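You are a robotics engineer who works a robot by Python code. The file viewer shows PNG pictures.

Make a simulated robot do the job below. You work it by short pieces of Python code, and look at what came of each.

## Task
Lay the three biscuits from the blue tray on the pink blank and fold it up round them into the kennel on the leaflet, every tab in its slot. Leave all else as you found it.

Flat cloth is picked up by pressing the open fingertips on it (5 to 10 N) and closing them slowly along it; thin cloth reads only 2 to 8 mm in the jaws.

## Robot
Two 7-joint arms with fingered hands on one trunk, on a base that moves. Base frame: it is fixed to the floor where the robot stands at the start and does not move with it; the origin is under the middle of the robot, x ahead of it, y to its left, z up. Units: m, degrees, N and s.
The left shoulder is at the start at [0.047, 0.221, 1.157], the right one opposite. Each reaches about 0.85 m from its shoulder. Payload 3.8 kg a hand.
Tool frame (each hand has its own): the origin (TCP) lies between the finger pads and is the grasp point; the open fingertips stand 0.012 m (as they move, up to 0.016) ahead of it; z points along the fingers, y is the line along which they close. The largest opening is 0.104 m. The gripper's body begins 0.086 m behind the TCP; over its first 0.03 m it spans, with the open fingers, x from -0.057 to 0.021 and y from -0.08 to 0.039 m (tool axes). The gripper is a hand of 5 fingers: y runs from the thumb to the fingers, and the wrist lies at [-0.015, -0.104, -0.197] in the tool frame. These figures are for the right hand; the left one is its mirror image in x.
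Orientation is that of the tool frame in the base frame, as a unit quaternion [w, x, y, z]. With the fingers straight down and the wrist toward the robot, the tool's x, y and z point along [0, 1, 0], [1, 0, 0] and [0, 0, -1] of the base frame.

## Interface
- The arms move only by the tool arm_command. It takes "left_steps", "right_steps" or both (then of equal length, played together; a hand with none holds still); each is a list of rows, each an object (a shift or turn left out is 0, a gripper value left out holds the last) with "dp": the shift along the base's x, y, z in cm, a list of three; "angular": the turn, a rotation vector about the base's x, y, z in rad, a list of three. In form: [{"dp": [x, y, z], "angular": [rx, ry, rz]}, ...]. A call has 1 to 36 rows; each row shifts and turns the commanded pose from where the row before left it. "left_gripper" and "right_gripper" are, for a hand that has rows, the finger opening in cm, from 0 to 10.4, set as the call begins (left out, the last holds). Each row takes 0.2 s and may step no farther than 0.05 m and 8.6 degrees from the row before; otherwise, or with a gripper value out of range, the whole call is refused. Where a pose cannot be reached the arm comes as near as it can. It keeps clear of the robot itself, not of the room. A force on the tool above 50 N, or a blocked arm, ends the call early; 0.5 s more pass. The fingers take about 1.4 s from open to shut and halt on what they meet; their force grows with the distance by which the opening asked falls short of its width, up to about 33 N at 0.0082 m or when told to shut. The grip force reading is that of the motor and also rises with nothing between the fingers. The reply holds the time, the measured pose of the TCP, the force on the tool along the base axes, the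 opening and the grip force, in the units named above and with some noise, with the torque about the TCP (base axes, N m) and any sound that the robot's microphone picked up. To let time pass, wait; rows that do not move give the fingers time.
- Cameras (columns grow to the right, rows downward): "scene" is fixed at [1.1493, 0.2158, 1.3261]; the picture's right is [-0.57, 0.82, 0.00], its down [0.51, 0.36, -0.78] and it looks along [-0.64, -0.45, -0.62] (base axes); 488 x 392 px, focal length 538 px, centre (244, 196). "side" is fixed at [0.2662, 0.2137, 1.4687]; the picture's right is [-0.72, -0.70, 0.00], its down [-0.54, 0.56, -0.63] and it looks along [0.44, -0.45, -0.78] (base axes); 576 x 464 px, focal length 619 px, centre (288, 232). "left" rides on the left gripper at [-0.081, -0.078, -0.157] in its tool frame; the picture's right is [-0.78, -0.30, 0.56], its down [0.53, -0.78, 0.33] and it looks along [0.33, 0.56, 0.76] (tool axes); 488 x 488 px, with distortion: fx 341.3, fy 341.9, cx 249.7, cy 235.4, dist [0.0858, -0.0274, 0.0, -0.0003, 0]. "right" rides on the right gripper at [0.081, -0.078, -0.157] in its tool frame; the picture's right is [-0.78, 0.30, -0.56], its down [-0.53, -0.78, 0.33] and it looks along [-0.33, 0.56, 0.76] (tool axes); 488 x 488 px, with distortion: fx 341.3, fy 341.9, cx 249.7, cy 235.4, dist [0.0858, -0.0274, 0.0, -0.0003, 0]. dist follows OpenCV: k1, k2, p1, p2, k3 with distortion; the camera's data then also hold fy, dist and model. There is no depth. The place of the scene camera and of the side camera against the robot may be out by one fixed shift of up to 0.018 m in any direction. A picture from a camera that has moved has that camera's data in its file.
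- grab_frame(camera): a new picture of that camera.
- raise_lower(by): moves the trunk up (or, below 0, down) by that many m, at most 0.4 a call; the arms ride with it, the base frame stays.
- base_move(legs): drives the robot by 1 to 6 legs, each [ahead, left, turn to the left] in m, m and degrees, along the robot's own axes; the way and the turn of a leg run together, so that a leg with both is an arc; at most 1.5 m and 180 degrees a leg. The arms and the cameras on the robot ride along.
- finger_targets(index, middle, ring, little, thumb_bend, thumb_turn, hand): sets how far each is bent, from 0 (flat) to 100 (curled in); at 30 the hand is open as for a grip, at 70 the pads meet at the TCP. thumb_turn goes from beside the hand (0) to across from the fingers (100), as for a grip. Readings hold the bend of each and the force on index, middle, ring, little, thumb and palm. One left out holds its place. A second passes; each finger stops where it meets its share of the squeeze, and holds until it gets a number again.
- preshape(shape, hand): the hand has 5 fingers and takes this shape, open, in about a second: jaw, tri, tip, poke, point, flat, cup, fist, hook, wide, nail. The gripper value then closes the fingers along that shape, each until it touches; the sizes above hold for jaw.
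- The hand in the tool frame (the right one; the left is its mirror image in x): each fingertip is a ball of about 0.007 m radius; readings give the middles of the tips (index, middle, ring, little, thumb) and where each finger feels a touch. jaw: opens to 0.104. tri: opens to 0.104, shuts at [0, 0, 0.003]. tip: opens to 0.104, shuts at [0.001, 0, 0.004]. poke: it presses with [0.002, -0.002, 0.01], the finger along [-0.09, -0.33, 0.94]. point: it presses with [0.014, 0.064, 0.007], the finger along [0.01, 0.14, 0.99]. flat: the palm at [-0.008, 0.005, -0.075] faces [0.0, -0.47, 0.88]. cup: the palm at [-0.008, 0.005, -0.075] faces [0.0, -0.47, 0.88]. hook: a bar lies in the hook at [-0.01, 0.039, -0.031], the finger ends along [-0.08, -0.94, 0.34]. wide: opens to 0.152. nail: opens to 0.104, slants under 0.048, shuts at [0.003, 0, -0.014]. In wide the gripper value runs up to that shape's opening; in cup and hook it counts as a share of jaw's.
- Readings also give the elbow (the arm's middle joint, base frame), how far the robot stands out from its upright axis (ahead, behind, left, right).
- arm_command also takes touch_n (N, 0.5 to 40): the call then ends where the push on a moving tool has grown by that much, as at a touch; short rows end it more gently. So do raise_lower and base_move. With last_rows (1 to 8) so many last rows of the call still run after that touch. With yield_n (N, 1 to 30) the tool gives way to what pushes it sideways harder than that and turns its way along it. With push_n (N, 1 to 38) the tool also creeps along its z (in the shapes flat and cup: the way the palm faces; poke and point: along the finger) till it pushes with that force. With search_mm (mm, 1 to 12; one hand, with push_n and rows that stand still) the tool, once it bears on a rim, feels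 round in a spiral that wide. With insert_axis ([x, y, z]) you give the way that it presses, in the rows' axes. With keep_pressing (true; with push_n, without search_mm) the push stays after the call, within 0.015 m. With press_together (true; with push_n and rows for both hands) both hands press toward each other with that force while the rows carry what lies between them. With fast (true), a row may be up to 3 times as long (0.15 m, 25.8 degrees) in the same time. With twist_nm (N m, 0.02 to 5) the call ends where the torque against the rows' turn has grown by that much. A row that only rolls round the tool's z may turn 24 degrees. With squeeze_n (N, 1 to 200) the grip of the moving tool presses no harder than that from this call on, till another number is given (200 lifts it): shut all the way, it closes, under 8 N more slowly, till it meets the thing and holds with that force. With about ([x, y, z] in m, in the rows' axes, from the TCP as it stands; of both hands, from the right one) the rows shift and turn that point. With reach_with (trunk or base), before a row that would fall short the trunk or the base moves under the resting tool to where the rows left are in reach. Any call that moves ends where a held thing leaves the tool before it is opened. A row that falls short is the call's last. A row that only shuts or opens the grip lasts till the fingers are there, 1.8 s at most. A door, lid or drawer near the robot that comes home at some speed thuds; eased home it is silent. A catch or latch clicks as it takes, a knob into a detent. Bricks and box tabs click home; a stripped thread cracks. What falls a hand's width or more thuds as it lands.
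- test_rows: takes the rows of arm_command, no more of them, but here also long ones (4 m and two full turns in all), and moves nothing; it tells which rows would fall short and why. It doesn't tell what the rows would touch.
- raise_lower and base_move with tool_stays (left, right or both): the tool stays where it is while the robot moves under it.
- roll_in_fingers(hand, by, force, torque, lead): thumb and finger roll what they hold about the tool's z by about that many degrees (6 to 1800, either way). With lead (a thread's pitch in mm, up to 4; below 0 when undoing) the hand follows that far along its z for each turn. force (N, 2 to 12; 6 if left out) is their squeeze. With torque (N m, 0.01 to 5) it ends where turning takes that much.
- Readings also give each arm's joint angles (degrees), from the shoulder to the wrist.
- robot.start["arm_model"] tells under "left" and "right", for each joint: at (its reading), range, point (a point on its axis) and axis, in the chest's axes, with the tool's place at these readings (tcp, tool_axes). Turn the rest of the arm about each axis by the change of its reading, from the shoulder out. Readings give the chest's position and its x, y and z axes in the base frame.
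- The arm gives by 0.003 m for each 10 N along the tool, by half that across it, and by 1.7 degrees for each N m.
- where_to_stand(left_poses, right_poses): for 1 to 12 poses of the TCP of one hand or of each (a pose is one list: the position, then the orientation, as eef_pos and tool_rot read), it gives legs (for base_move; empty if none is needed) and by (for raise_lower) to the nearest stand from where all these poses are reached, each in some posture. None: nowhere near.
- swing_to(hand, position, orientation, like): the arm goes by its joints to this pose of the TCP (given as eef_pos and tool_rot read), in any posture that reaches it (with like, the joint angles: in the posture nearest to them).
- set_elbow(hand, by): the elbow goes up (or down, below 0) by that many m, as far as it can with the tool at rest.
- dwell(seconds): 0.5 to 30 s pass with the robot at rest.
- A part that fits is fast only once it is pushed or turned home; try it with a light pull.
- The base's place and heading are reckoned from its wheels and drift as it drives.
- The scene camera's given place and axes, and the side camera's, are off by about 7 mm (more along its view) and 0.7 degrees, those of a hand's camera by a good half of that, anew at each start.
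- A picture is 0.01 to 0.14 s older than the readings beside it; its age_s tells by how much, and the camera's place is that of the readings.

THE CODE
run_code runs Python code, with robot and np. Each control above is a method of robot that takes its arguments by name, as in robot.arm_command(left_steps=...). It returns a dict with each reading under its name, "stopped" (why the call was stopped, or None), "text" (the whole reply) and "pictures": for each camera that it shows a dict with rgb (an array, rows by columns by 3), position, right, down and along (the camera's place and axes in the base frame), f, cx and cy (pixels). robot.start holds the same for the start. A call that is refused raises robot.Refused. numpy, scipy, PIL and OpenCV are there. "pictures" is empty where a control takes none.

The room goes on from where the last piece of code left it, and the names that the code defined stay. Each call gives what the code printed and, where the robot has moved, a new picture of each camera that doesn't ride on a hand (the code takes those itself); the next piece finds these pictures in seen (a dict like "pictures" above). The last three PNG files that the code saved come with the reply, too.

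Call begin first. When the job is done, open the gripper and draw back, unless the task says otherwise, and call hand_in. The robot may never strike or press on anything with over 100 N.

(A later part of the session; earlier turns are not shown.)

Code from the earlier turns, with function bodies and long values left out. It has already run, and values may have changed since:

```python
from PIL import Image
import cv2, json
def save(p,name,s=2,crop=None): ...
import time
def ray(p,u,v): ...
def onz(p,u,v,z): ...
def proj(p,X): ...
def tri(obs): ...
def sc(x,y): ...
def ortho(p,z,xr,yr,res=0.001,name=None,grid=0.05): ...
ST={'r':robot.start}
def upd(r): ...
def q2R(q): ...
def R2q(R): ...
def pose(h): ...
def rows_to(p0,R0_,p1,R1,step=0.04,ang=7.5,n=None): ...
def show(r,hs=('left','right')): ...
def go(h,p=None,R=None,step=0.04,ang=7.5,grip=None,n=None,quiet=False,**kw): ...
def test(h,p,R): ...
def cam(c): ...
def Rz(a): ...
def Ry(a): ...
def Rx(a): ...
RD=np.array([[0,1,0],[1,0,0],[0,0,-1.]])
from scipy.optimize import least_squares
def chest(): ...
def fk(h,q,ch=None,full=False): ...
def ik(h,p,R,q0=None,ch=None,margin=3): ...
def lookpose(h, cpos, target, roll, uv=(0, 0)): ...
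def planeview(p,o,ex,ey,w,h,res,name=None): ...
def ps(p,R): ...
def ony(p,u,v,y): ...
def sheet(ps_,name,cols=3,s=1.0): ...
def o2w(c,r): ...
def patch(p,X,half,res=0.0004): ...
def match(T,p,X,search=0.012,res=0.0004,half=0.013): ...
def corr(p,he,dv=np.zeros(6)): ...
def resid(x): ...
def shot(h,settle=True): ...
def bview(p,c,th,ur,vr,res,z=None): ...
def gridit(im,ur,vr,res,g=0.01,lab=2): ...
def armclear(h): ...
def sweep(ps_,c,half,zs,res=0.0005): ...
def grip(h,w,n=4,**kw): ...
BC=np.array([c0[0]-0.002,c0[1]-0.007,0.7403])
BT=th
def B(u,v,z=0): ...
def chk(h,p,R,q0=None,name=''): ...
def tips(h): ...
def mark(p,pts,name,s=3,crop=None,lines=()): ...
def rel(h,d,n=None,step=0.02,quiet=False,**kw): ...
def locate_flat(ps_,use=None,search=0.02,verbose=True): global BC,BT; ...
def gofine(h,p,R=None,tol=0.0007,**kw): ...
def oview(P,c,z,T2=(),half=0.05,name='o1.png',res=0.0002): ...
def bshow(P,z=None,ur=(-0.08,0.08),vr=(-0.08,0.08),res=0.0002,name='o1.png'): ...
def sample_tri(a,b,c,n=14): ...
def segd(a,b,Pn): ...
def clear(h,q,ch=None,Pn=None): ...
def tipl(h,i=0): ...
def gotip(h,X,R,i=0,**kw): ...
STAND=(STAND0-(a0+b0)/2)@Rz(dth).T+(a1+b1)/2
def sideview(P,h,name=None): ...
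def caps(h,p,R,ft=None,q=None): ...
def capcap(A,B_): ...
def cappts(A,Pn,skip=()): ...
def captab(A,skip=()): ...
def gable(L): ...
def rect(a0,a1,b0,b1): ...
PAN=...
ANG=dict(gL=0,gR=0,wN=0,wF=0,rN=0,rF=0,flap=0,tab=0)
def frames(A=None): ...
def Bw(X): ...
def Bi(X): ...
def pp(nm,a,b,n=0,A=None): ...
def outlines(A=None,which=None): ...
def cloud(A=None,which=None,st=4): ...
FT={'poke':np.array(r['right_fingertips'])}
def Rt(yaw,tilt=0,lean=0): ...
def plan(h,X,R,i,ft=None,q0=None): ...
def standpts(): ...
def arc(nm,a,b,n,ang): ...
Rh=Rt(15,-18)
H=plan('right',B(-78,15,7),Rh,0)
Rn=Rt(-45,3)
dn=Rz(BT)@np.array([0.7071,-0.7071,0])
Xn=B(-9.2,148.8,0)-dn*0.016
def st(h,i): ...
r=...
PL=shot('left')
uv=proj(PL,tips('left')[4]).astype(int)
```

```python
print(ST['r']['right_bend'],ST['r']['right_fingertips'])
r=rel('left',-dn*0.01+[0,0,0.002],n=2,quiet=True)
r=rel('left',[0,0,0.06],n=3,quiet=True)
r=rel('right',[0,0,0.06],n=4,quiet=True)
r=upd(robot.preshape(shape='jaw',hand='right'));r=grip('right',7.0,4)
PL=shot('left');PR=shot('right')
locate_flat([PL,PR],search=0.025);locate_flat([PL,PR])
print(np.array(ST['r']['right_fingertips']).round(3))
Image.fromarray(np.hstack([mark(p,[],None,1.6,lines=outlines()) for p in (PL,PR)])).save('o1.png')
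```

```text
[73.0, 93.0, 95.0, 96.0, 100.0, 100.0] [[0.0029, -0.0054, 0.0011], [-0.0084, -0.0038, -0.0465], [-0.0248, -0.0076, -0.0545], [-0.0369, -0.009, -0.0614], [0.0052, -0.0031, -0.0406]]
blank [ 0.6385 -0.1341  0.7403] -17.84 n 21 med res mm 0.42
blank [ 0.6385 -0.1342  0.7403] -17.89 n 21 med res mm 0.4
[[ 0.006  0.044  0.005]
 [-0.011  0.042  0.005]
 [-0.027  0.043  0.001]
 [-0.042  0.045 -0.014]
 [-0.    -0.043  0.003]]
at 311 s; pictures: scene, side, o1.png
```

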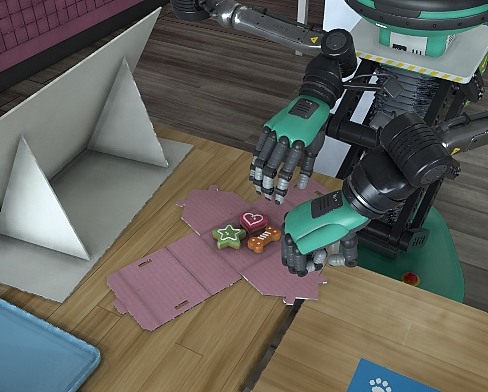

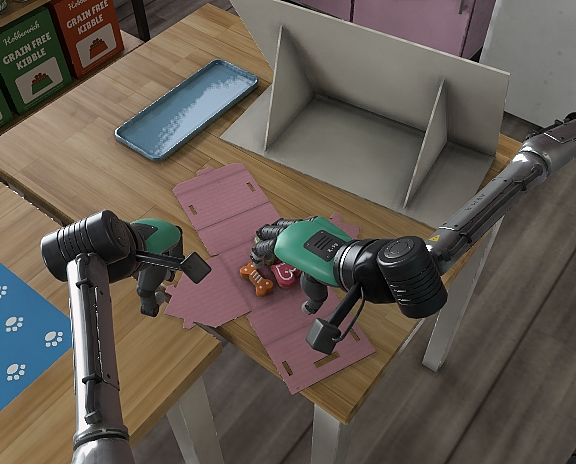

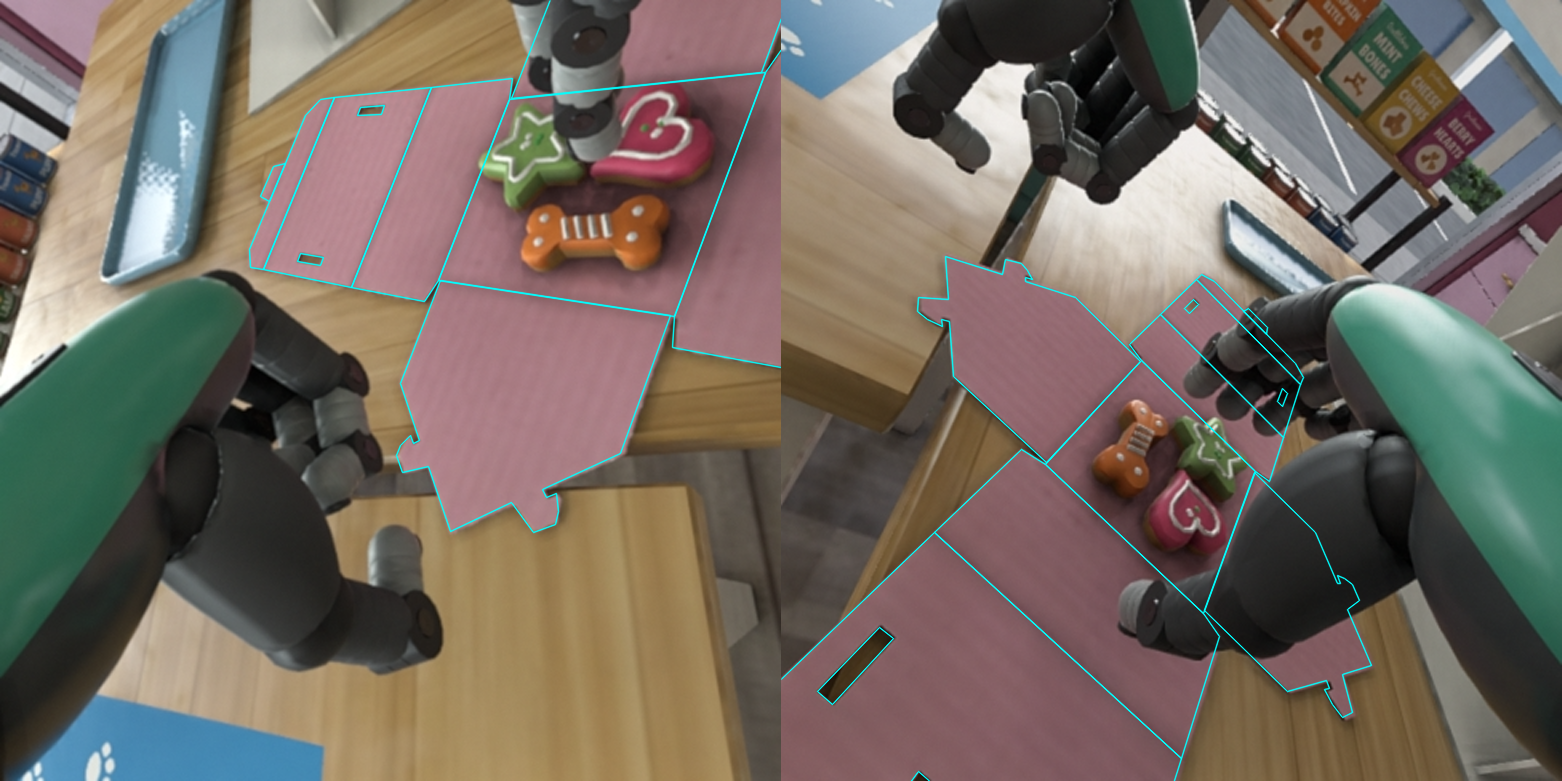

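```python
Rh=Rt(5,0)
r=gotip('right',B(-74,30,50),Rh,step=0.025)
r=gotip('right',B(-74,30,16),Rh,step=0.015)
r=rel('right',[0,0,-0.016],n=10,touch_n=7);print(Bi(tips('right')).round(1))
Rn=Rt(-45,3);dn=Rz(BT)@np.array([0.7071,-0.7071,0])
Xn=B(-9.2,148.8,0)-dn*0.013
r=gotip('left',Xn+[0,0,0.016],Rn,4,step=0.015)
r=rel('left',[0,0,-0.014],n=10,touch_n=2);st('left',4);st('right',0)
for k in range(7):
    r=rel('left',dn*0.002,n=2,quiet=True);st('left',4)
    if np.linalg.norm(r['left_force'][:2])>7: break
st('right',0)
PL=shot('left');uv=proj(PL,tips('left')[4]).astype(int)
mark(PL,[tips('left')[4]],'l.png',5,(uv[0]-90,uv[1]-120,uv[0]+110,uv[1]+80),lines=outlines(None,['gL']));
PR=shot('right',False);uv=proj(PR,tips('left')[4]).astype(int);print(uv);mark(PR,[],'r.png',2,lines=outlines());
```

```text
right pos [0.5331, -0.0792, 0.7953] F [0.5, 0.5, -0.7] w 0.0713 gf 0.0 ff [0.0, 0.0, 0.0, 0.0, 0.0, 0.0] q [85.5, 17.1, -86.2, 103.3, 36.2, -96.9, 94.8]
right pos [0.5348, -0.0793, 0.7597] F [0.0, 0.3, -0.1] w 0.0713 gf 0.0 ff [0.0, 0.1, 0.0, 0.1, 0.0, 0.0] q [82.5, 17.0, -88.5, 101.2, 32.7, -93.4, 95.2]
STOPPED: stopped in row 8 (right hand): the force on the tool changed by as much as was asked; the commanded pose now lies on the row's line, as far along as the tool got
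right pos [0.5361, -0.0795, 0.7523] F [0.5, -0.7, 2.2] w 0.0711 gf 0.0 ff [0.1, 2.1, 0.0, 0.1, 0.0, 0.0] q [81.8, 16.9, -88.7, 100.6, 31.9, -92.8, 95.2]
[[ -71.4   30.3    7.4]
 [ -72.2   13.2    8.2]
 [ -68.6   -1.8   11.8]
 [ -65.9  -16.8   24.9]
 [-157.2   16.5    8.5]]
left pos [0.6839, -0.0011, 0.7391] F [-1.2, 0.2, -0.6] w 0.0186 gf 0.2 ff [0.1, 0.0, 0.0, 0.1, 0.0, 0.0] q [81.4, 28.4, -73.0, 58.5, 92.5, -58.1, -41.4]
STOPPED: stopped in row 8 (left hand): the force on the tool changed by as much as was asked; the commanded pose now lies on the row's line, as far along as the tool got
left pos [0.6823, -0.0011, 0.7312] F [-0.2, 0.8, 1.6] w 0.0186 gf 0.6 ff [0.1, 0.1, 0.1, 0.0, 1.4, 0.0] q [80.6, 27.8, -72.8, 57.4, 92.5, -57.7, -42.7]
left tip [-18.8 158.3   7.3] F(u,v,z) [-0.4  0.7  1.6] ff [0.1, 0.1, 0.1, 0.0, 1.4, 0.0] stopped in row 8 (left hand): the force on the tool changed by as much as was asked; the commanded pose now lies on the row's line, as far along as the tool got
right tip [-71.4  30.1   7.4] F(u,v,z) [ 0.7 -0.2 -0.2] ff [0.1, 0.0, 0.0, 0.0, 0.0, 0.0] stopped in row 8 (left hand): the force on the tool changed by as much as was asked; the commanded pose now lies on the row's line, as far along as the tool got
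left tip [-16.9 158.    7.8] F(u,v,z) [-0.2  0.5  1.4] ff [0.1, 0.1, 0.0, 0.0, 1.2, 0.1] 
left tip [-15.8 155.9   7.4] F(u,v,z) [ 0.1 -0.1  2.3] ff [0.0, 0.1, 0.0, 0.0, 1.3, 0.0] 
left tip [-13.1 153.5   7.5] F(u,v,z) [-0.2  0.3  1.3] ff [0.0, 0.0, 0.0, 0.1, 1.5, 0.0] 
left tip [-13.7 152.8   7.8] F(u,v,z) [-0.4  0.1  1.8] ff [0.0, 0.1, 0.0, 0.1, 1.2, 0.0] 
left tip [-10.2 152.9   8.2] F(u,v,z) [-1.   0.7  1.2] ff [0.0, 0.1, 0.0, 0.0, 1.4, 0.1] 
left tip [ -9.2 151.1   6.8] F(u,v,z) [ 0.5 -0.6  0.7] ff [0.1, 0.1, 0.1, 0.0, 1.1, 0.0] 
left tip [ -7.8 149.    8.3] F(u,v,z) [-1.3  1.2  0.4] ff [0.0, 0.0, 0.0, 0.1, 1.0, 0.0] 
right tip [-71.4  30.2   7.5] F(u,v,z) [ 0.2  0.5 -0.3] ff [0.0, 0.0, 0.1, 0.0, 0.0, 0.1] 
[157  54]
at 324 s; pictures: scene, side, l.png, r.png
```

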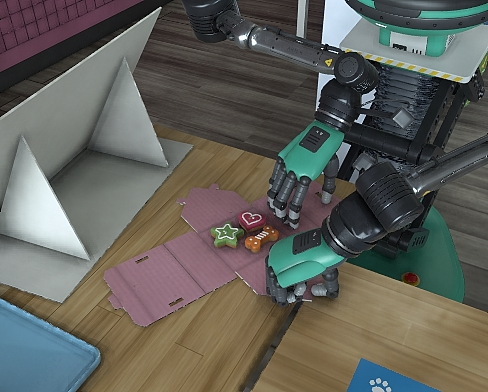

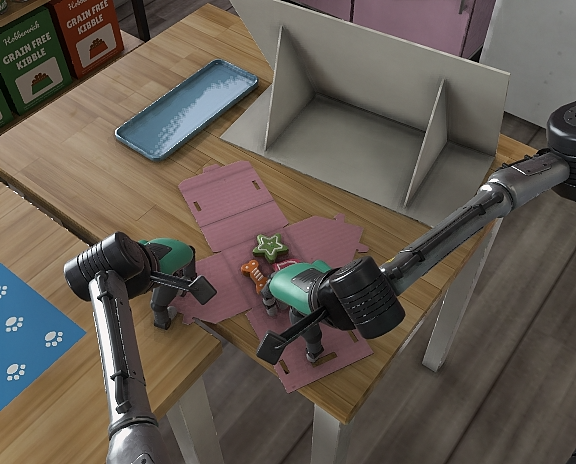

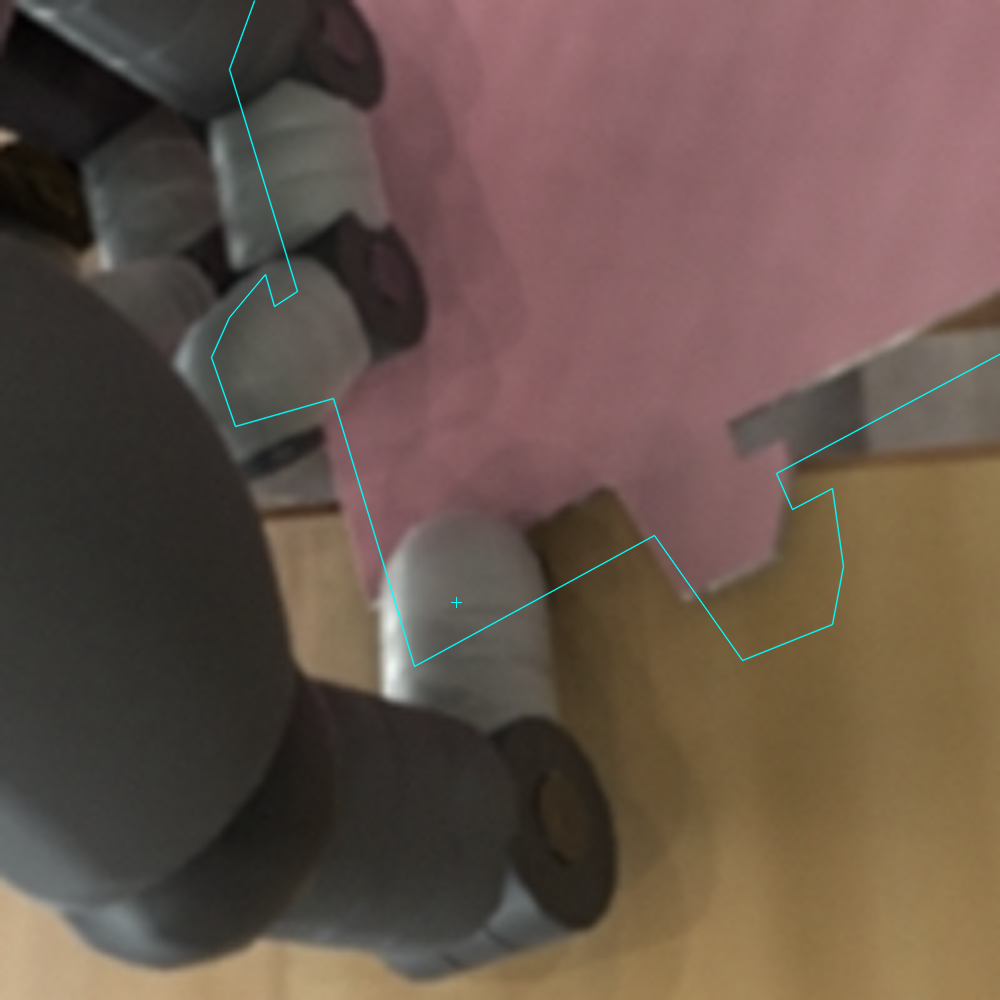

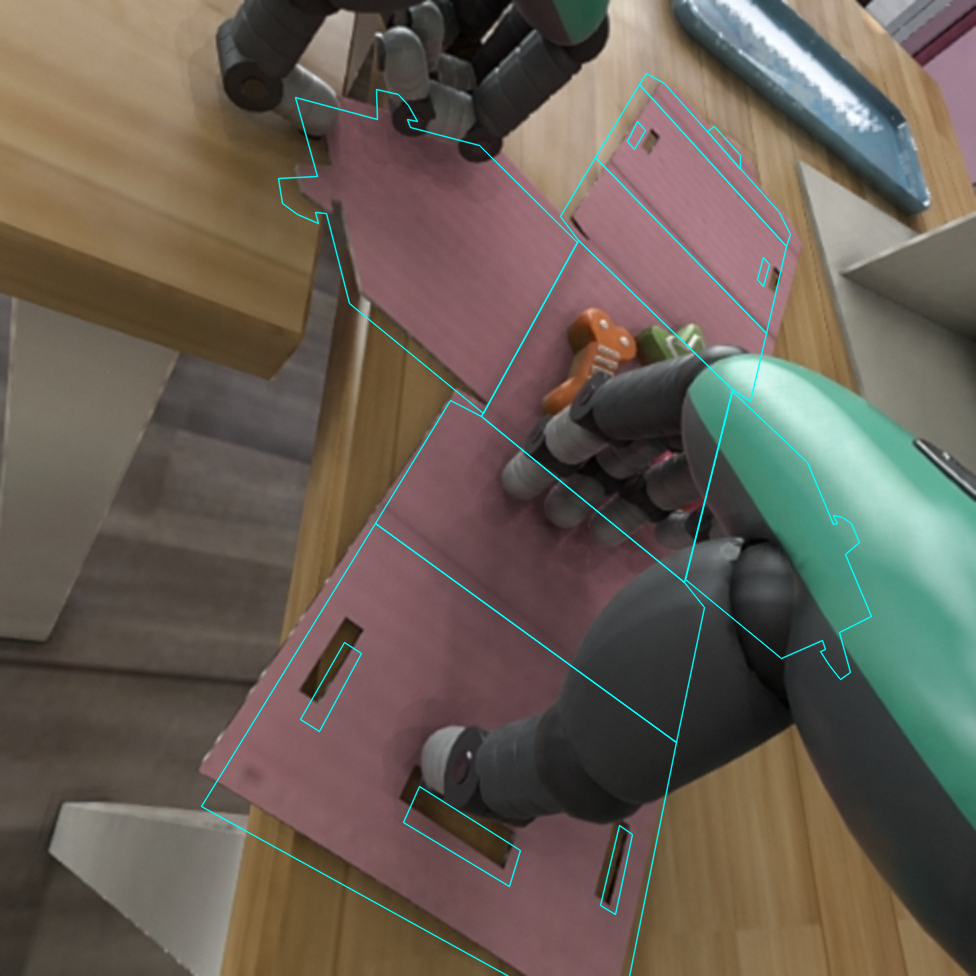

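```python
def fsum(h): return float(np.sum(ST['r'][h+'_finger forces']))
def press(h,F,d=(0,0,-1),step=0.001,maxn=12):
    for k in range(maxn):
        if fsum(h)>=F:break
        r=rel(h,np.array(d)*step,n=1,quiet=True)
    print('press',h,k,ST['r'][h+'_finger forces'],ST['r'][h+'_force'])
r=rel('left',-dn*0.005,n=2,quiet=True)
press('right',11)
PL=shot('left');PR=shot('right');locate_flat([PL,PR],search=0.025);locate_flat([PL,PR])
st('left',4)
dn=Rz(BT)@np.array([0.7071,-0.7071,0])
press('left',2.5,step=0.0007)
for k in range(8):
    r=rel('left',dn*0.0015,n=2,quiet=True);st('left',4)
    if np.linalg.norm(r['left_force'][:2])>6: break
st('right',0)
PL=shot('left');uv=proj(PL,tips('left')[4]).astype(int)
mark(PL,[tips('left')[4]],'l.png',5,(uv[0]-90,uv[1]-120,uv[0]+110,uv[1]+80),lines=outlines(None,['gL']));
PR=shot('right',False);mark(PR,[],'r.png',2,lines=outlines());
```

```text
press right 7 [0.0, 9.1, 0.0, 0.0, 4.1, 0.1] [0.7, -1.6, 13.3]
blank [ 0.6422 -0.1369  0.7403] -20.28 n 18 med res mm 1.05
blank [ 0.6423 -0.1371  0.7403] -20.21 n 19 med res mm 1.42
left tip [-21.6 152.2   8. ] F(u,v,z) [-0.1  0.4 -0.5] ff [0.0, 0.1, 0.1, 0.0, 0.1, 0.0] 
press left 2 [0.0, 0.1, 0.1, 0.1, 3.1, 0.0] [-0.7, -0.5, 3.9]
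left tip [-22.1 151.3   8.8] F(u,v,z) [-1.9 -0.1  4.4] ff [0.0, 0.1, 0.1, 0.1, 4.0, 0.0] 
left tip [-19.9 152.3   7.2] F(u,v,z) [-0.8  0.8  4.9] ff [0.1, 0.1, 0.0, 0.0, 3.7, 0.0] 
left tip [-18.8 150.3   7.3] F(u,v,z) [-1.4  1.4  2.7] ff [0.0, 0.0, 0.1, 0.1, 3.3, 0.0] 
left tip [-17.9 148.8   6.6] F(u,v,z) [-1.   0.8  3.7] ff [0.1, 0.0, 0.0, 0.0, 3.8, 0.0] 
left tip [-18.3 149.7   9. ] F(u,v,z) [-1.3  1.8  3.4] ff [0.0, 0.1, 0.1, 0.1, 5.0, 0.1] 
left tip [-16.9 148.9   8.5] F(u,v,z) [-2.8  2.4  4.7] ff [0.0, 0.1, 0.0, 0.1, 5.8, 0.1] 
left tip [-15.8 147.6   8.8] F(u,v,z) [-2.7  2.5  3.5] ff [0.0, 0.0, 0.1, 0.0, 5.7, 0.0] 
left tip [-14.1 147.2   7.7] F(u,v,z) [-2.5  2.6  3.6] ff [0.0, 0.0, 0.1, 0.1, 6.1, 0.1] 
right tip [-79.8  29.5   8.5] F(u,v,z) [-0.4 -0.  10.1] ff [5.9, 3.0, 0.0, 0.1, 1.9, 0.0]
at 336 s; pictures: scene, side, l.png, r.png
```

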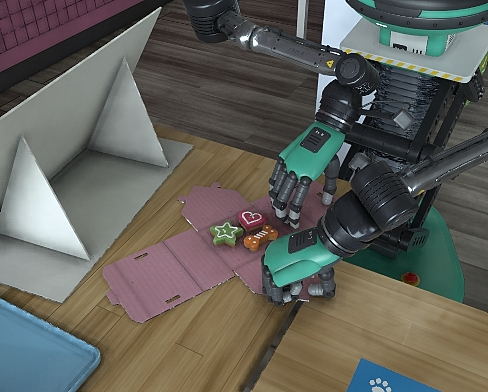

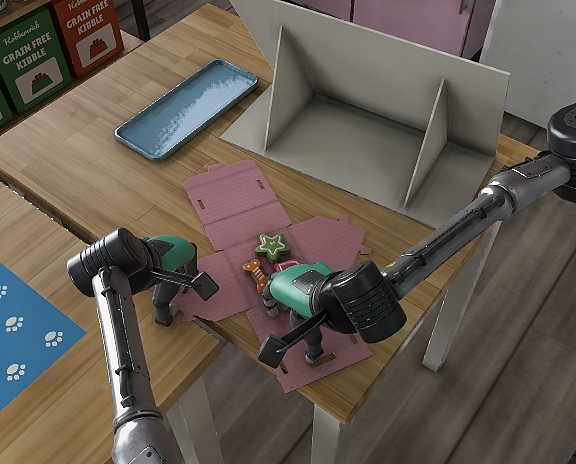

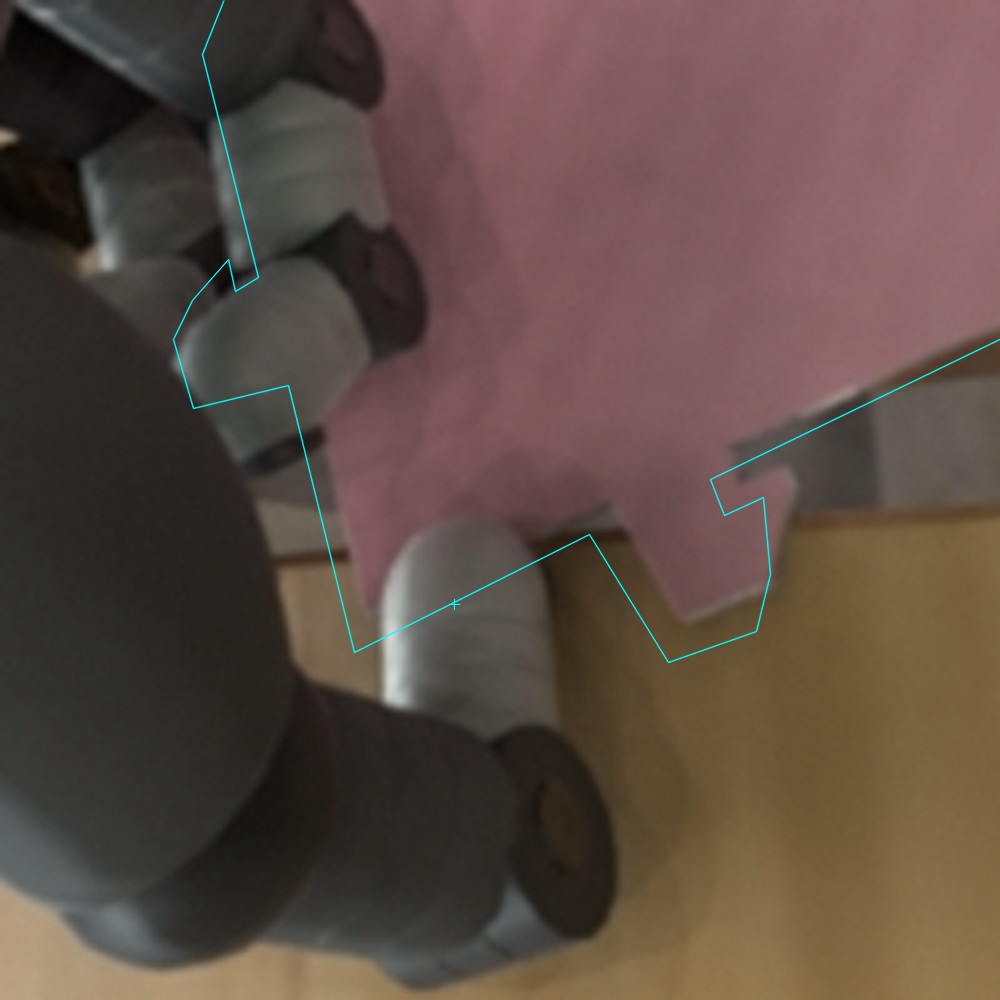

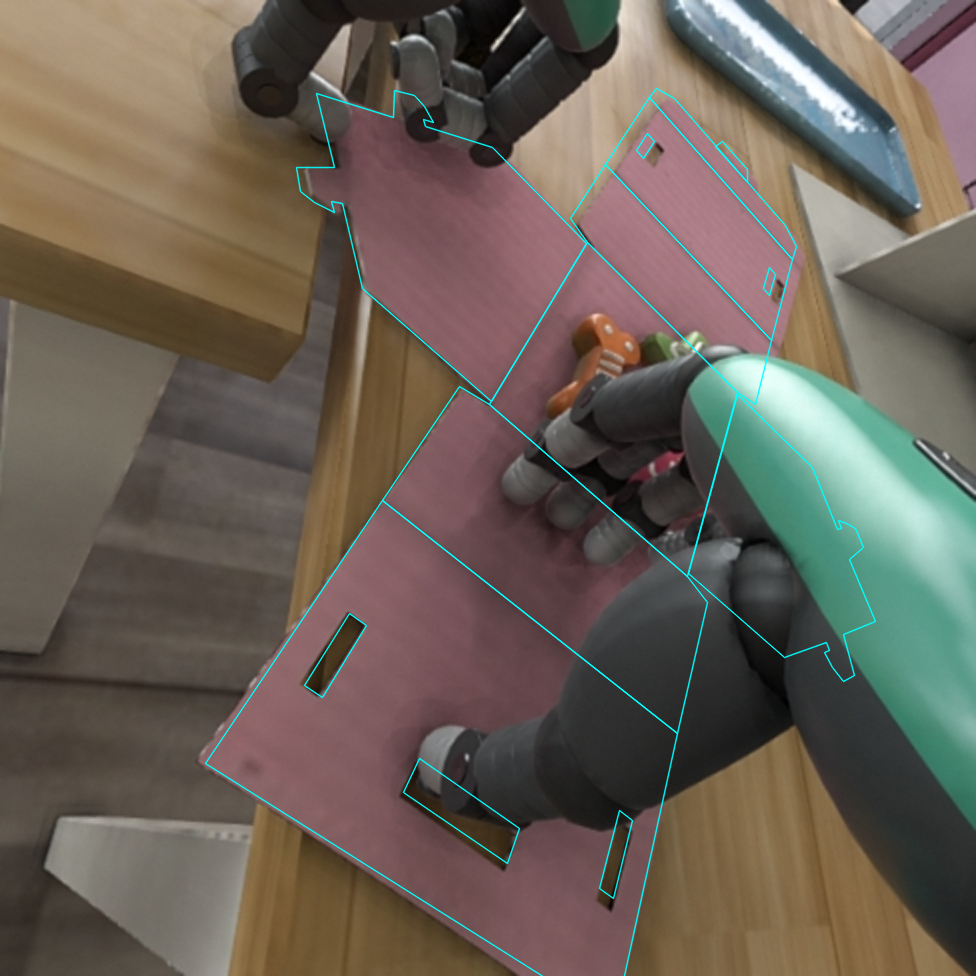

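```python
ims=[]
for k in range(4):
    r=rel('left',[0,0,0.003]+dn*0.0005,n=2,quiet=True);st('left',4)
    PR=shot('right',False);ims.append(mark(PR,[],None,5,(100,10,240,150)))
PL=shot('left');uv=proj(PL,tips('left')[4]).astype(int)
mark(PL,[tips('left')[4]],'l.png',4,(uv[0]-90,uv[1]-120,uv[0]+110,uv[1]+80));
sheet(ims,'r.png',2)
```

```text
left tip [-14.8 146.4   8.2] F(u,v,z) [-1.4  2.1  0.6] ff [0.0, 0.1, 0.0, 0.1, 2.8, 0.0] 
left tip [-14.8 145.3  11.9] F(u,v,z) [-1.   0.9  0.6] ff [0.0, 0.1, 0.0, 0.0, 1.7, 0.0] 
left tip [-13.2 145.   13.6] F(u,v,z) [-1.7  1.9  0.7] ff [0.0, 0.0, 0.0, 0.0, 2.5, 0.0] 
left tip [-12.9 145.3  16.2] F(u,v,z) [-1.6  0.7 -0.3] ff [0.1, 0.0, 0.0, 0.1, 2.0, 0.1]
at 340 s; pictures: scene, side, l.png, r.png
```

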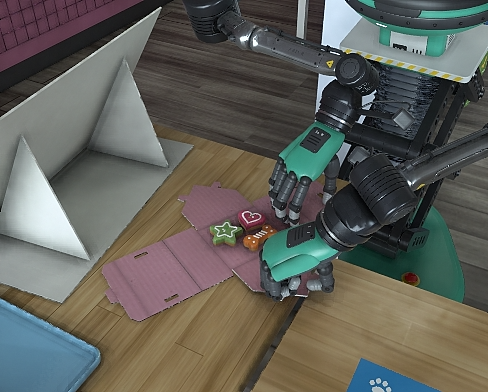

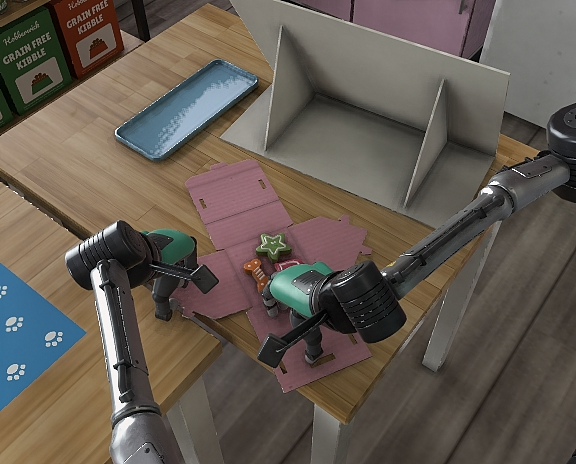

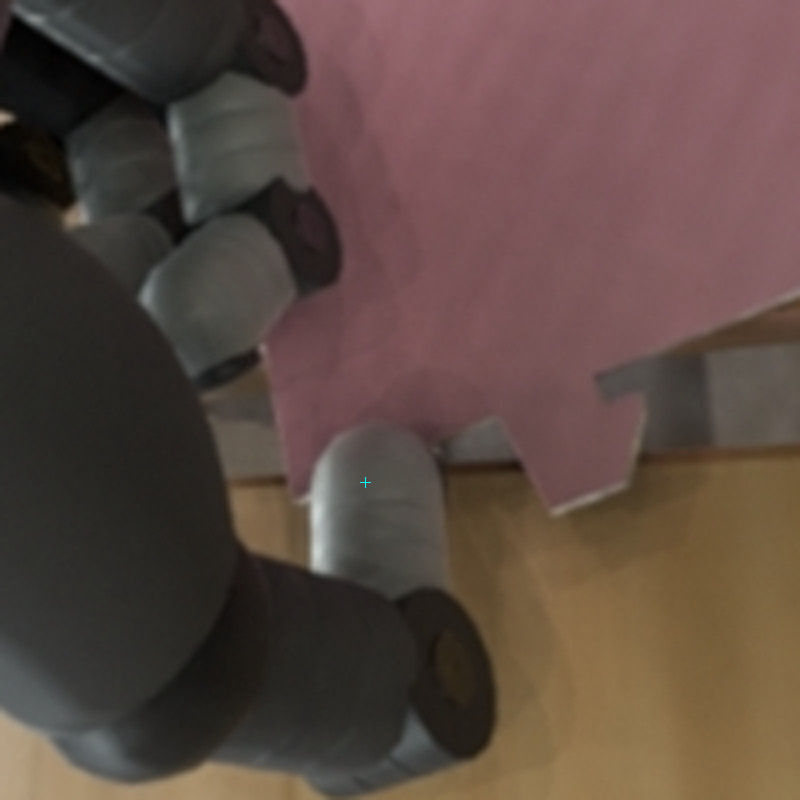

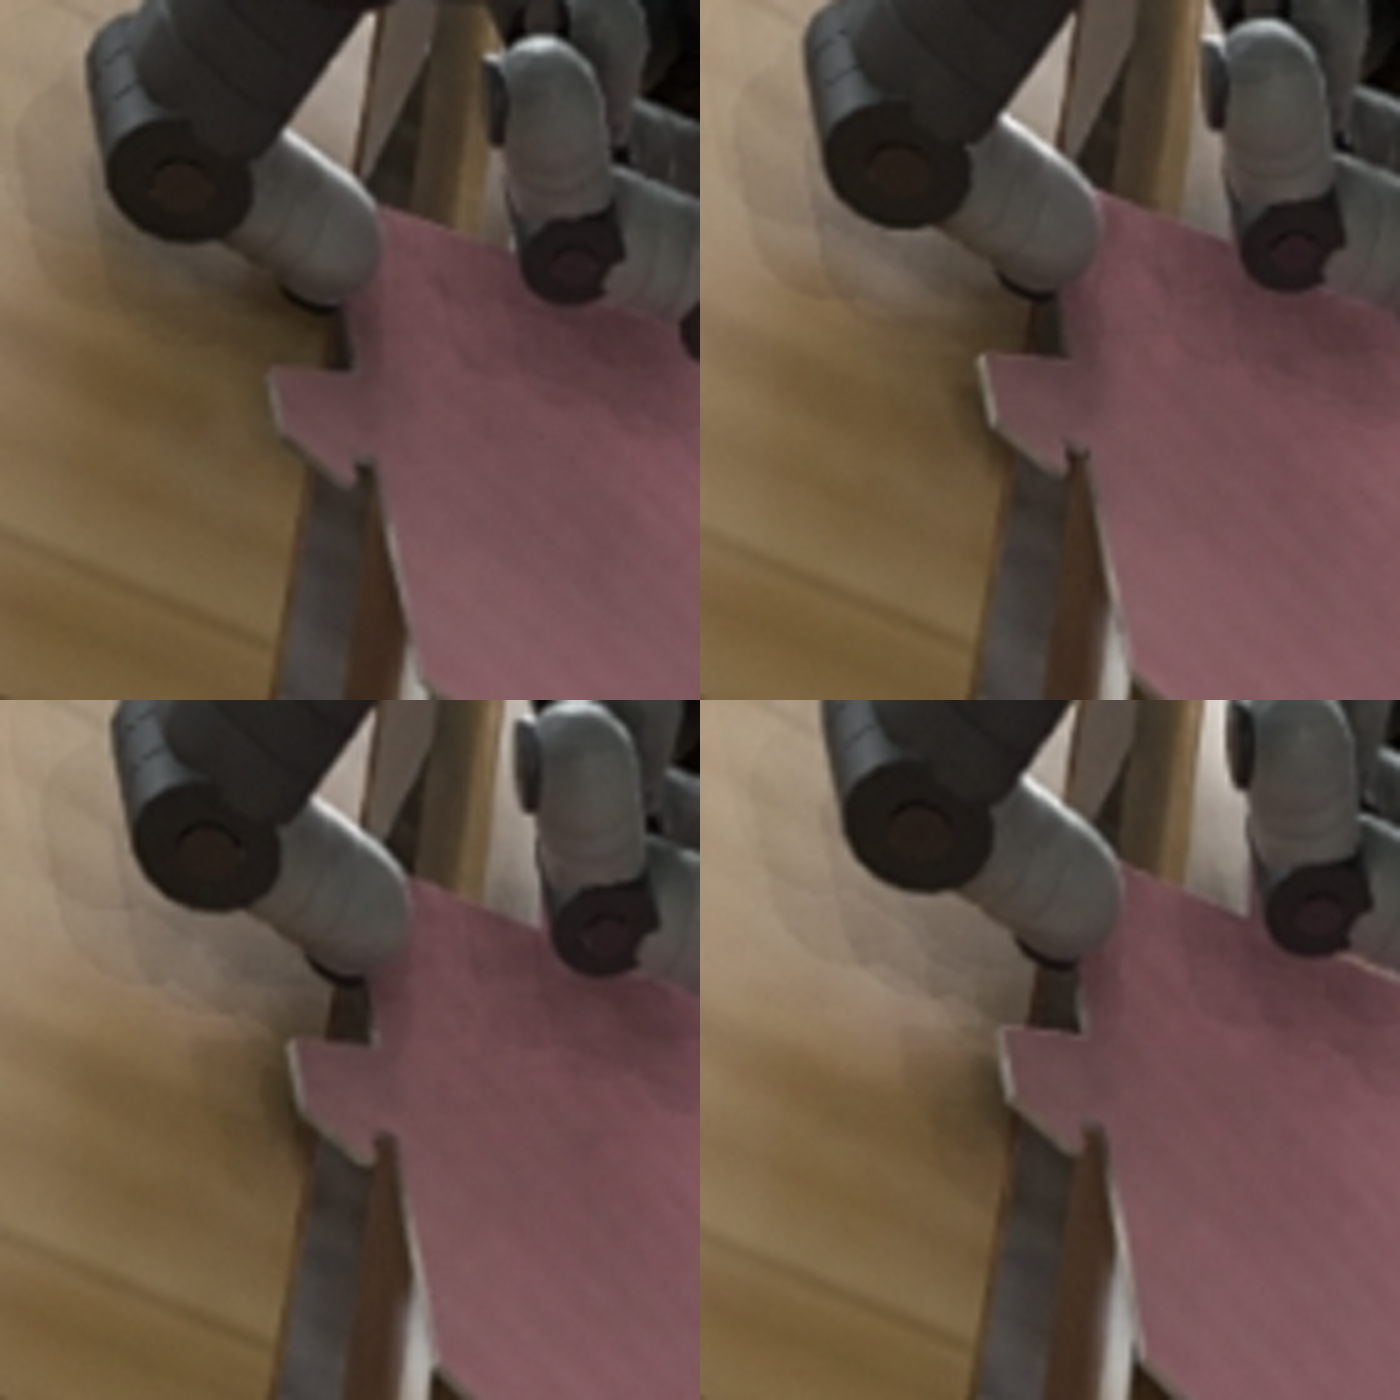

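```python
r0=93.0;a0=np.degrees(np.arcsin(8.3/r0));ims=[]
for a1 in (10,15,20,25,30,35,40):
    d=Rz(BT)@np.array([0,r0*(np.cos(np.radians(a1))-np.cos(np.radians(a0))),r0*(np.sin(np.radians(a1))-np.sin(np.radians(a0)))])/1000
    f=ST['r']['left_finger forces'][4]
    if f<1.0: d=d+Rz(BT)@np.array([0,-np.cos(np.radians(a1)),-np.sin(np.radians(a1))])*0.0007
    r=rel('left',d,n=3,quiet=True);st('left',4);a0=a1
    if r['left_finger forces'][4]<0.15: break
PR=shot('right');mark(PR,[],'r.png',2);PL=shot('left',False);mark(PL,[],'l.png',2);
```

```text
left tip [-14.1 143.3  25.8] F(u,v,z) [-1.3  2.4 -1.2] ff [0.0, 0.0, 0.0, 0.1, 2.1, 0.1] 
left tip [-13.3 140.7  32.9] F(u,v,z) [-0.1  2.1  0.6] ff [0.0, 0.0, 0.0, 0.1, 1.4, 0.0] 
left tip [-11.8 138.4  40.3] F(u,v,z) [0.2 0.2 0.2] ff [0.0, 0.0, 0.1, 0.0, 0.1, 0.0]
at 343 s; pictures: scene, side, r.png, l.png
```

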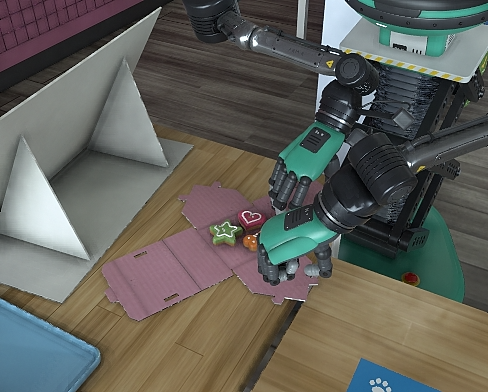

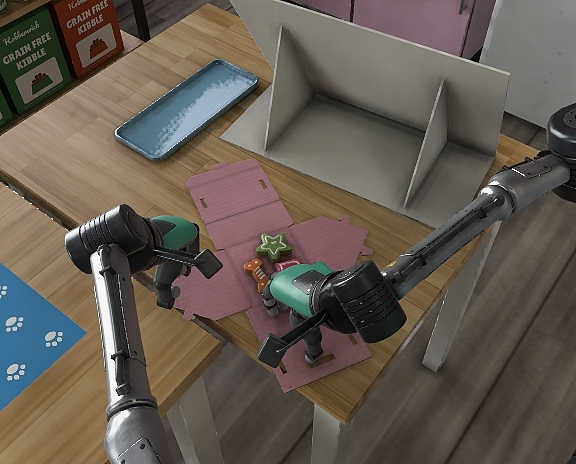

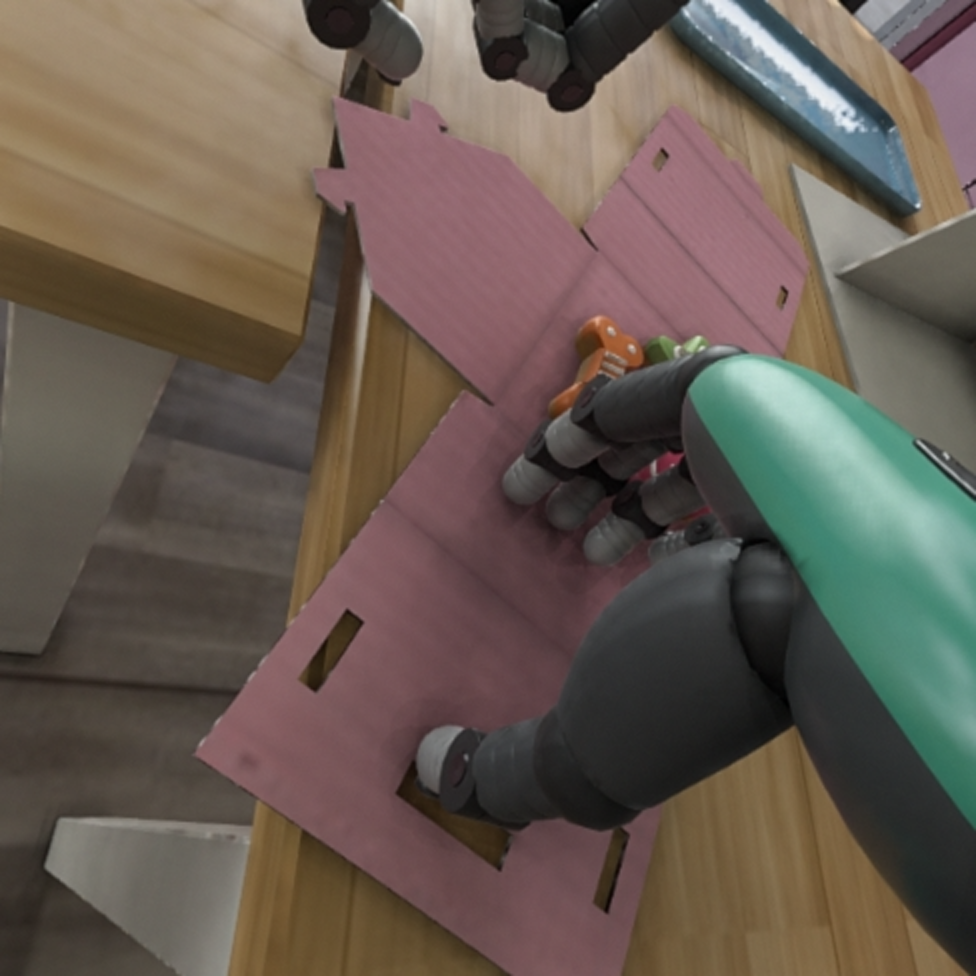

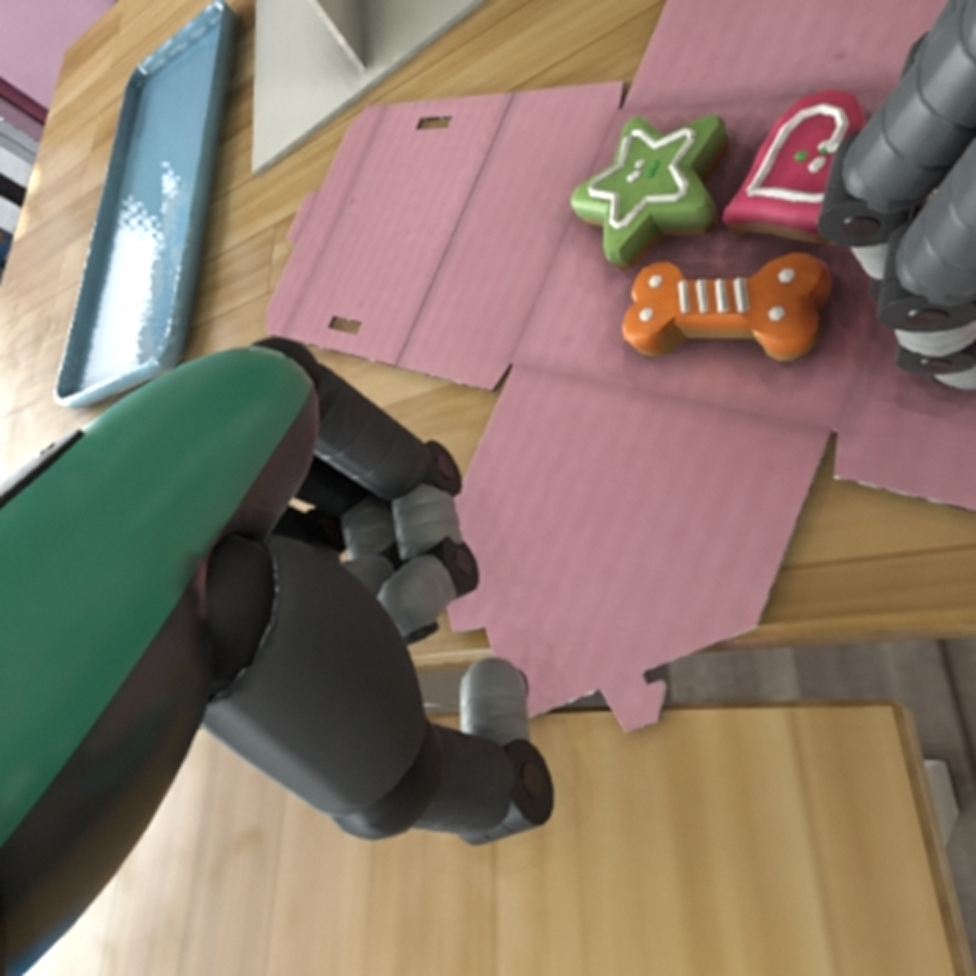

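```python
TH=1.4
from scipy.ndimage import map_coordinates, gaussian_filter
def pink(p):
    if 'pk' not in p:
        im=np.asarray(p['rgb']).astype(np.float32);s=im.sum(-1)+30
        f=(im[...,2]-im[...,1])/s*3;g=(im[...,0]-im[...,1])/s*3
        p['pk']=np.clip((f+0.05)/0.06,0,1)*np.clip((g-0.08)/0.08,0,1)*np.clip((0.75-g)/0.1,0,1)
        p['lab']=cv2.cvtColor(im/255,cv2.COLOR_RGB2Lab)
    return p['pk']
EDG=[]
for nm,polys in PAN.items():
    for pi,po in enumerate(polys):
        po=np.array(po,float);area=np.sum(po[:,0]*np.roll(po[:,1],-1)-np.roll(po[:,0],-1)*po[:,1])
        for a,b in zip(po,np.roll(po,-1,0)):
            if pi==0 and a[1]==0 and b[1]==0: continue
            if pi==0 and a[1]==b[1] and (nm in('wN','wF','rF')): continue
            L_=np.linalg.norm(b-a)
            if L_<4.5: continue
            t=(b-a)/L_;nn=np.array([t[1],-t[0]])*np.sign(area)*(1 if pi==0 else -1)
            for s_ in np.linspace(1.8,L_-1.8,max(2,int(L_/3.5))):
                c=a+t*s_
                if nm=='flap' and c[1]>22 and abs(c[0])<16: continue
                EDG.append((nm,*c,*t,*nn))
EN=np.array([e[0] for e in EDG]);EV=np.array([e[1:] for e in EDG],float)
def edgepts(c,t,A,campos):
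    F=frames(A);X=np.zeros((len(EN),3));Tn=X.copy();Nn=X.copy();Rb=Rz(t)
    cb=(campos-c)@Rb*1000
    for nm,(o,ea,eb,en) in F.items():
        m=EN==nm;v=EV[m];o=o+[0,0,-TH/2];sg=np.sign((cb-o)@en)
        X[m]=o+np.outer(v[:,0],ea)+np.outer(v[:,1],eb)+en*sg*TH/2
        Tn[m]=np.outer(v[:,2],ea)+np.outer(v[:,3],eb);Nn[m]=np.outer(v[:,4],ea)+np.outer(v[:,5],eb)
    return X,Tn,Nn,cb,F
def visible(X,cb,F):
    vis=np.ones(len(X),bool)
    for nm,(o,ea,eb,en) in F.items():
        D=cb-X;den=D@en;s_=((o-X)@en)/np.where(abs(den)<1e-9,1e-9,den);Hh=X+D*s_[:,None]-o
        cand=(s_*np.linalg.norm(D,axis=1)>3)&(s_<1)&(EN!=nm);po=np.array(PAN[nm][0],np.float32)
        for i in np.where(cand&(abs(Hh@ea)<66)&(Hh@eb>-3)&(Hh@eb<112))[0]:
            if cv2.pointPolygonTest(po,(float(Hh[i]@ea),float(Hh[i]@eb)),True)>-1.5: vis[i]=False
    return vis
def fit(ps_,free=(),pose_free=True,rngs=(14,8,4,3),use=None,verbose=True):
    global BC,BT
    free=list(free)
    x=np.r_[BC[:2]*1000,BT,[ANG[k] for k in free]];x0=x.copy()
    def unpack(x):
        y=x if pose_free else np.r_[x0[:3],x[3:]]
        return np.array([y[0]/1000,y[1]/1000,BC[2]]),y[2],dict(zip(free,y[3:]))
    for rg in rngs:
        c,t,A=unpack(x);M=[]
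        for p in ps_:
            X,Tn,Nn,cb,F=edgepts(c,t,A,p['position']);W=lambda Z:c+Z@Rz(t).T/1000
            uv=proj(p,W(X));tn=proj(p,W(X+Tn))-uv;tn/=np.linalg.norm(tn,axis=1)[:,None]+1e-9
            no=proj(p,W(X+Nn))-uv;n2=np.stack([tn[:,1],-tn[:,0]],1);sc_=(no*n2).sum(1);n2*=np.sign(sc_)[:,None]
            Hh,Wd=pink(p).shape;dz=(W(X)-p['position']);dz=dz@p['along']/np.linalg.norm(dz,axis=1)
            ok=(uv[:,0]>5)&(uv[:,0]<Wd-6)&(uv[:,1]>5)&(uv[:,1]<Hh-6)&(dz>0.68)&visible(X,cb,F)&(abs(sc_)>0.12)
            if use: ok&=np.isin(EN,use)
            ss=np.arange(-rg-3,rg+3.01,0.5);S=uv[:,None,:]+ss[None,:,None]*n2[:,None,:]
            smp=lambda I:np.mean([map_coordinates(I,[S[...,1]+k*tn[:,1:2],S[...,0]+k*tn[:,0:1]],order=1,mode='nearest') for k in(-1,0,1)],0)
            pk=smp(pink(p));lab=np.stack([smp(p['lab'][...,k]) for k in range(3)],-1)*[0.8,1.3,1.3]
            g=np.zeros_like(pk);g[:,1:-1]=np.linalg.norm(lab[:,2:]-lab[:,:-2],axis=-1)
            inner=np.zeros_like(pk);inner[:,5:]=np.minimum(pk[:,:-5],pk[:,1:-4])
            sco=np.minimum(g,14)*(inner>0.5)*np.exp(-0.5*(ss/(rg*0.9))**2)+0.01*g*(inner>0.5);sco[:,:6]=0;sco[:,-6:]=0
            ismax=np.zeros_like(pk,bool);ismax[:,1:-1]=(g[:,1:-1]>=g[:,2:])&(g[:,1:-1]>=g[:,:-2]);sco*=ismax
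            k=np.clip(sco.argmax(1),1,len(ss)-2);ii=np.arange(len(k));ok&=sco[ii,k]>2.0
            den=g[ii,k-1]-2*g[ii,k]+g[ii,k+1];dk=np.clip(0.5*(g[ii,k-1]-g[ii,k+1])/np.where(abs(den)<1e-6,-1,den),-.5,.5)
            M.append((p,ok,uv+n2*(ss[k]+dk*0.5)[:,None],n2))
        def f(x):
            c,t,A=unpack(x);out=[]
            for p,ok,tg,n2 in M:
                X=edgepts(c,t,A,p['position'])[0][ok];out.append(((proj(p,c+X@Rz(t).T/1000)-tg[ok])*n2[ok]).sum(1))
            return np.r_[np.concatenate(out),(x-x0)*0.01]
        s=least_squares(f,x,loss='cauchy',f_scale=max(0.7,rg/5),max_nfev=15);x=s.x
    BC,BT,A=unpack(x);ANG.update({k:float(v) for k,v in A.items()})
    e=f(x)[:-len(x)];en=np.concatenate([EN[m[1]] for m in M])
    if verbose: print('fit',BC[:2],round(BT,2),{k:(round(ANG[k],1),int(((en==k)&(abs(e)<1.2)).sum()),int((en==k).sum())) for k in free},'inl',(abs(e)<1.2).sum(),'/',len(e))
def ov(ps_,name='o1.png',s=1.8):
    ims=[mark(p,[],None,s,lines=outlines()) for p in ps_];hh=max(i.shape[0] for i in ims)
    Image.fromarray(np.hstack([np.pad(i,((0,hh-i.shape[0]),(0,0),(0,0))) for i in ims])).save(name)
t0=time.time();ANG['gL']=2
fit([PL,PR],['gL','gR','wF']);print(time.time()-t0);ov([PL,PR])
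```

```text
fit [ 0.639  -0.1408] -22.58 {'gL': (0.9, 69, 98), 'gR': (-6.2, 8, 12), 'wF': (0.4, 48, 51)} inl 421 / 526
1.485520601272583
at 343 s; pictures: o1.png
```

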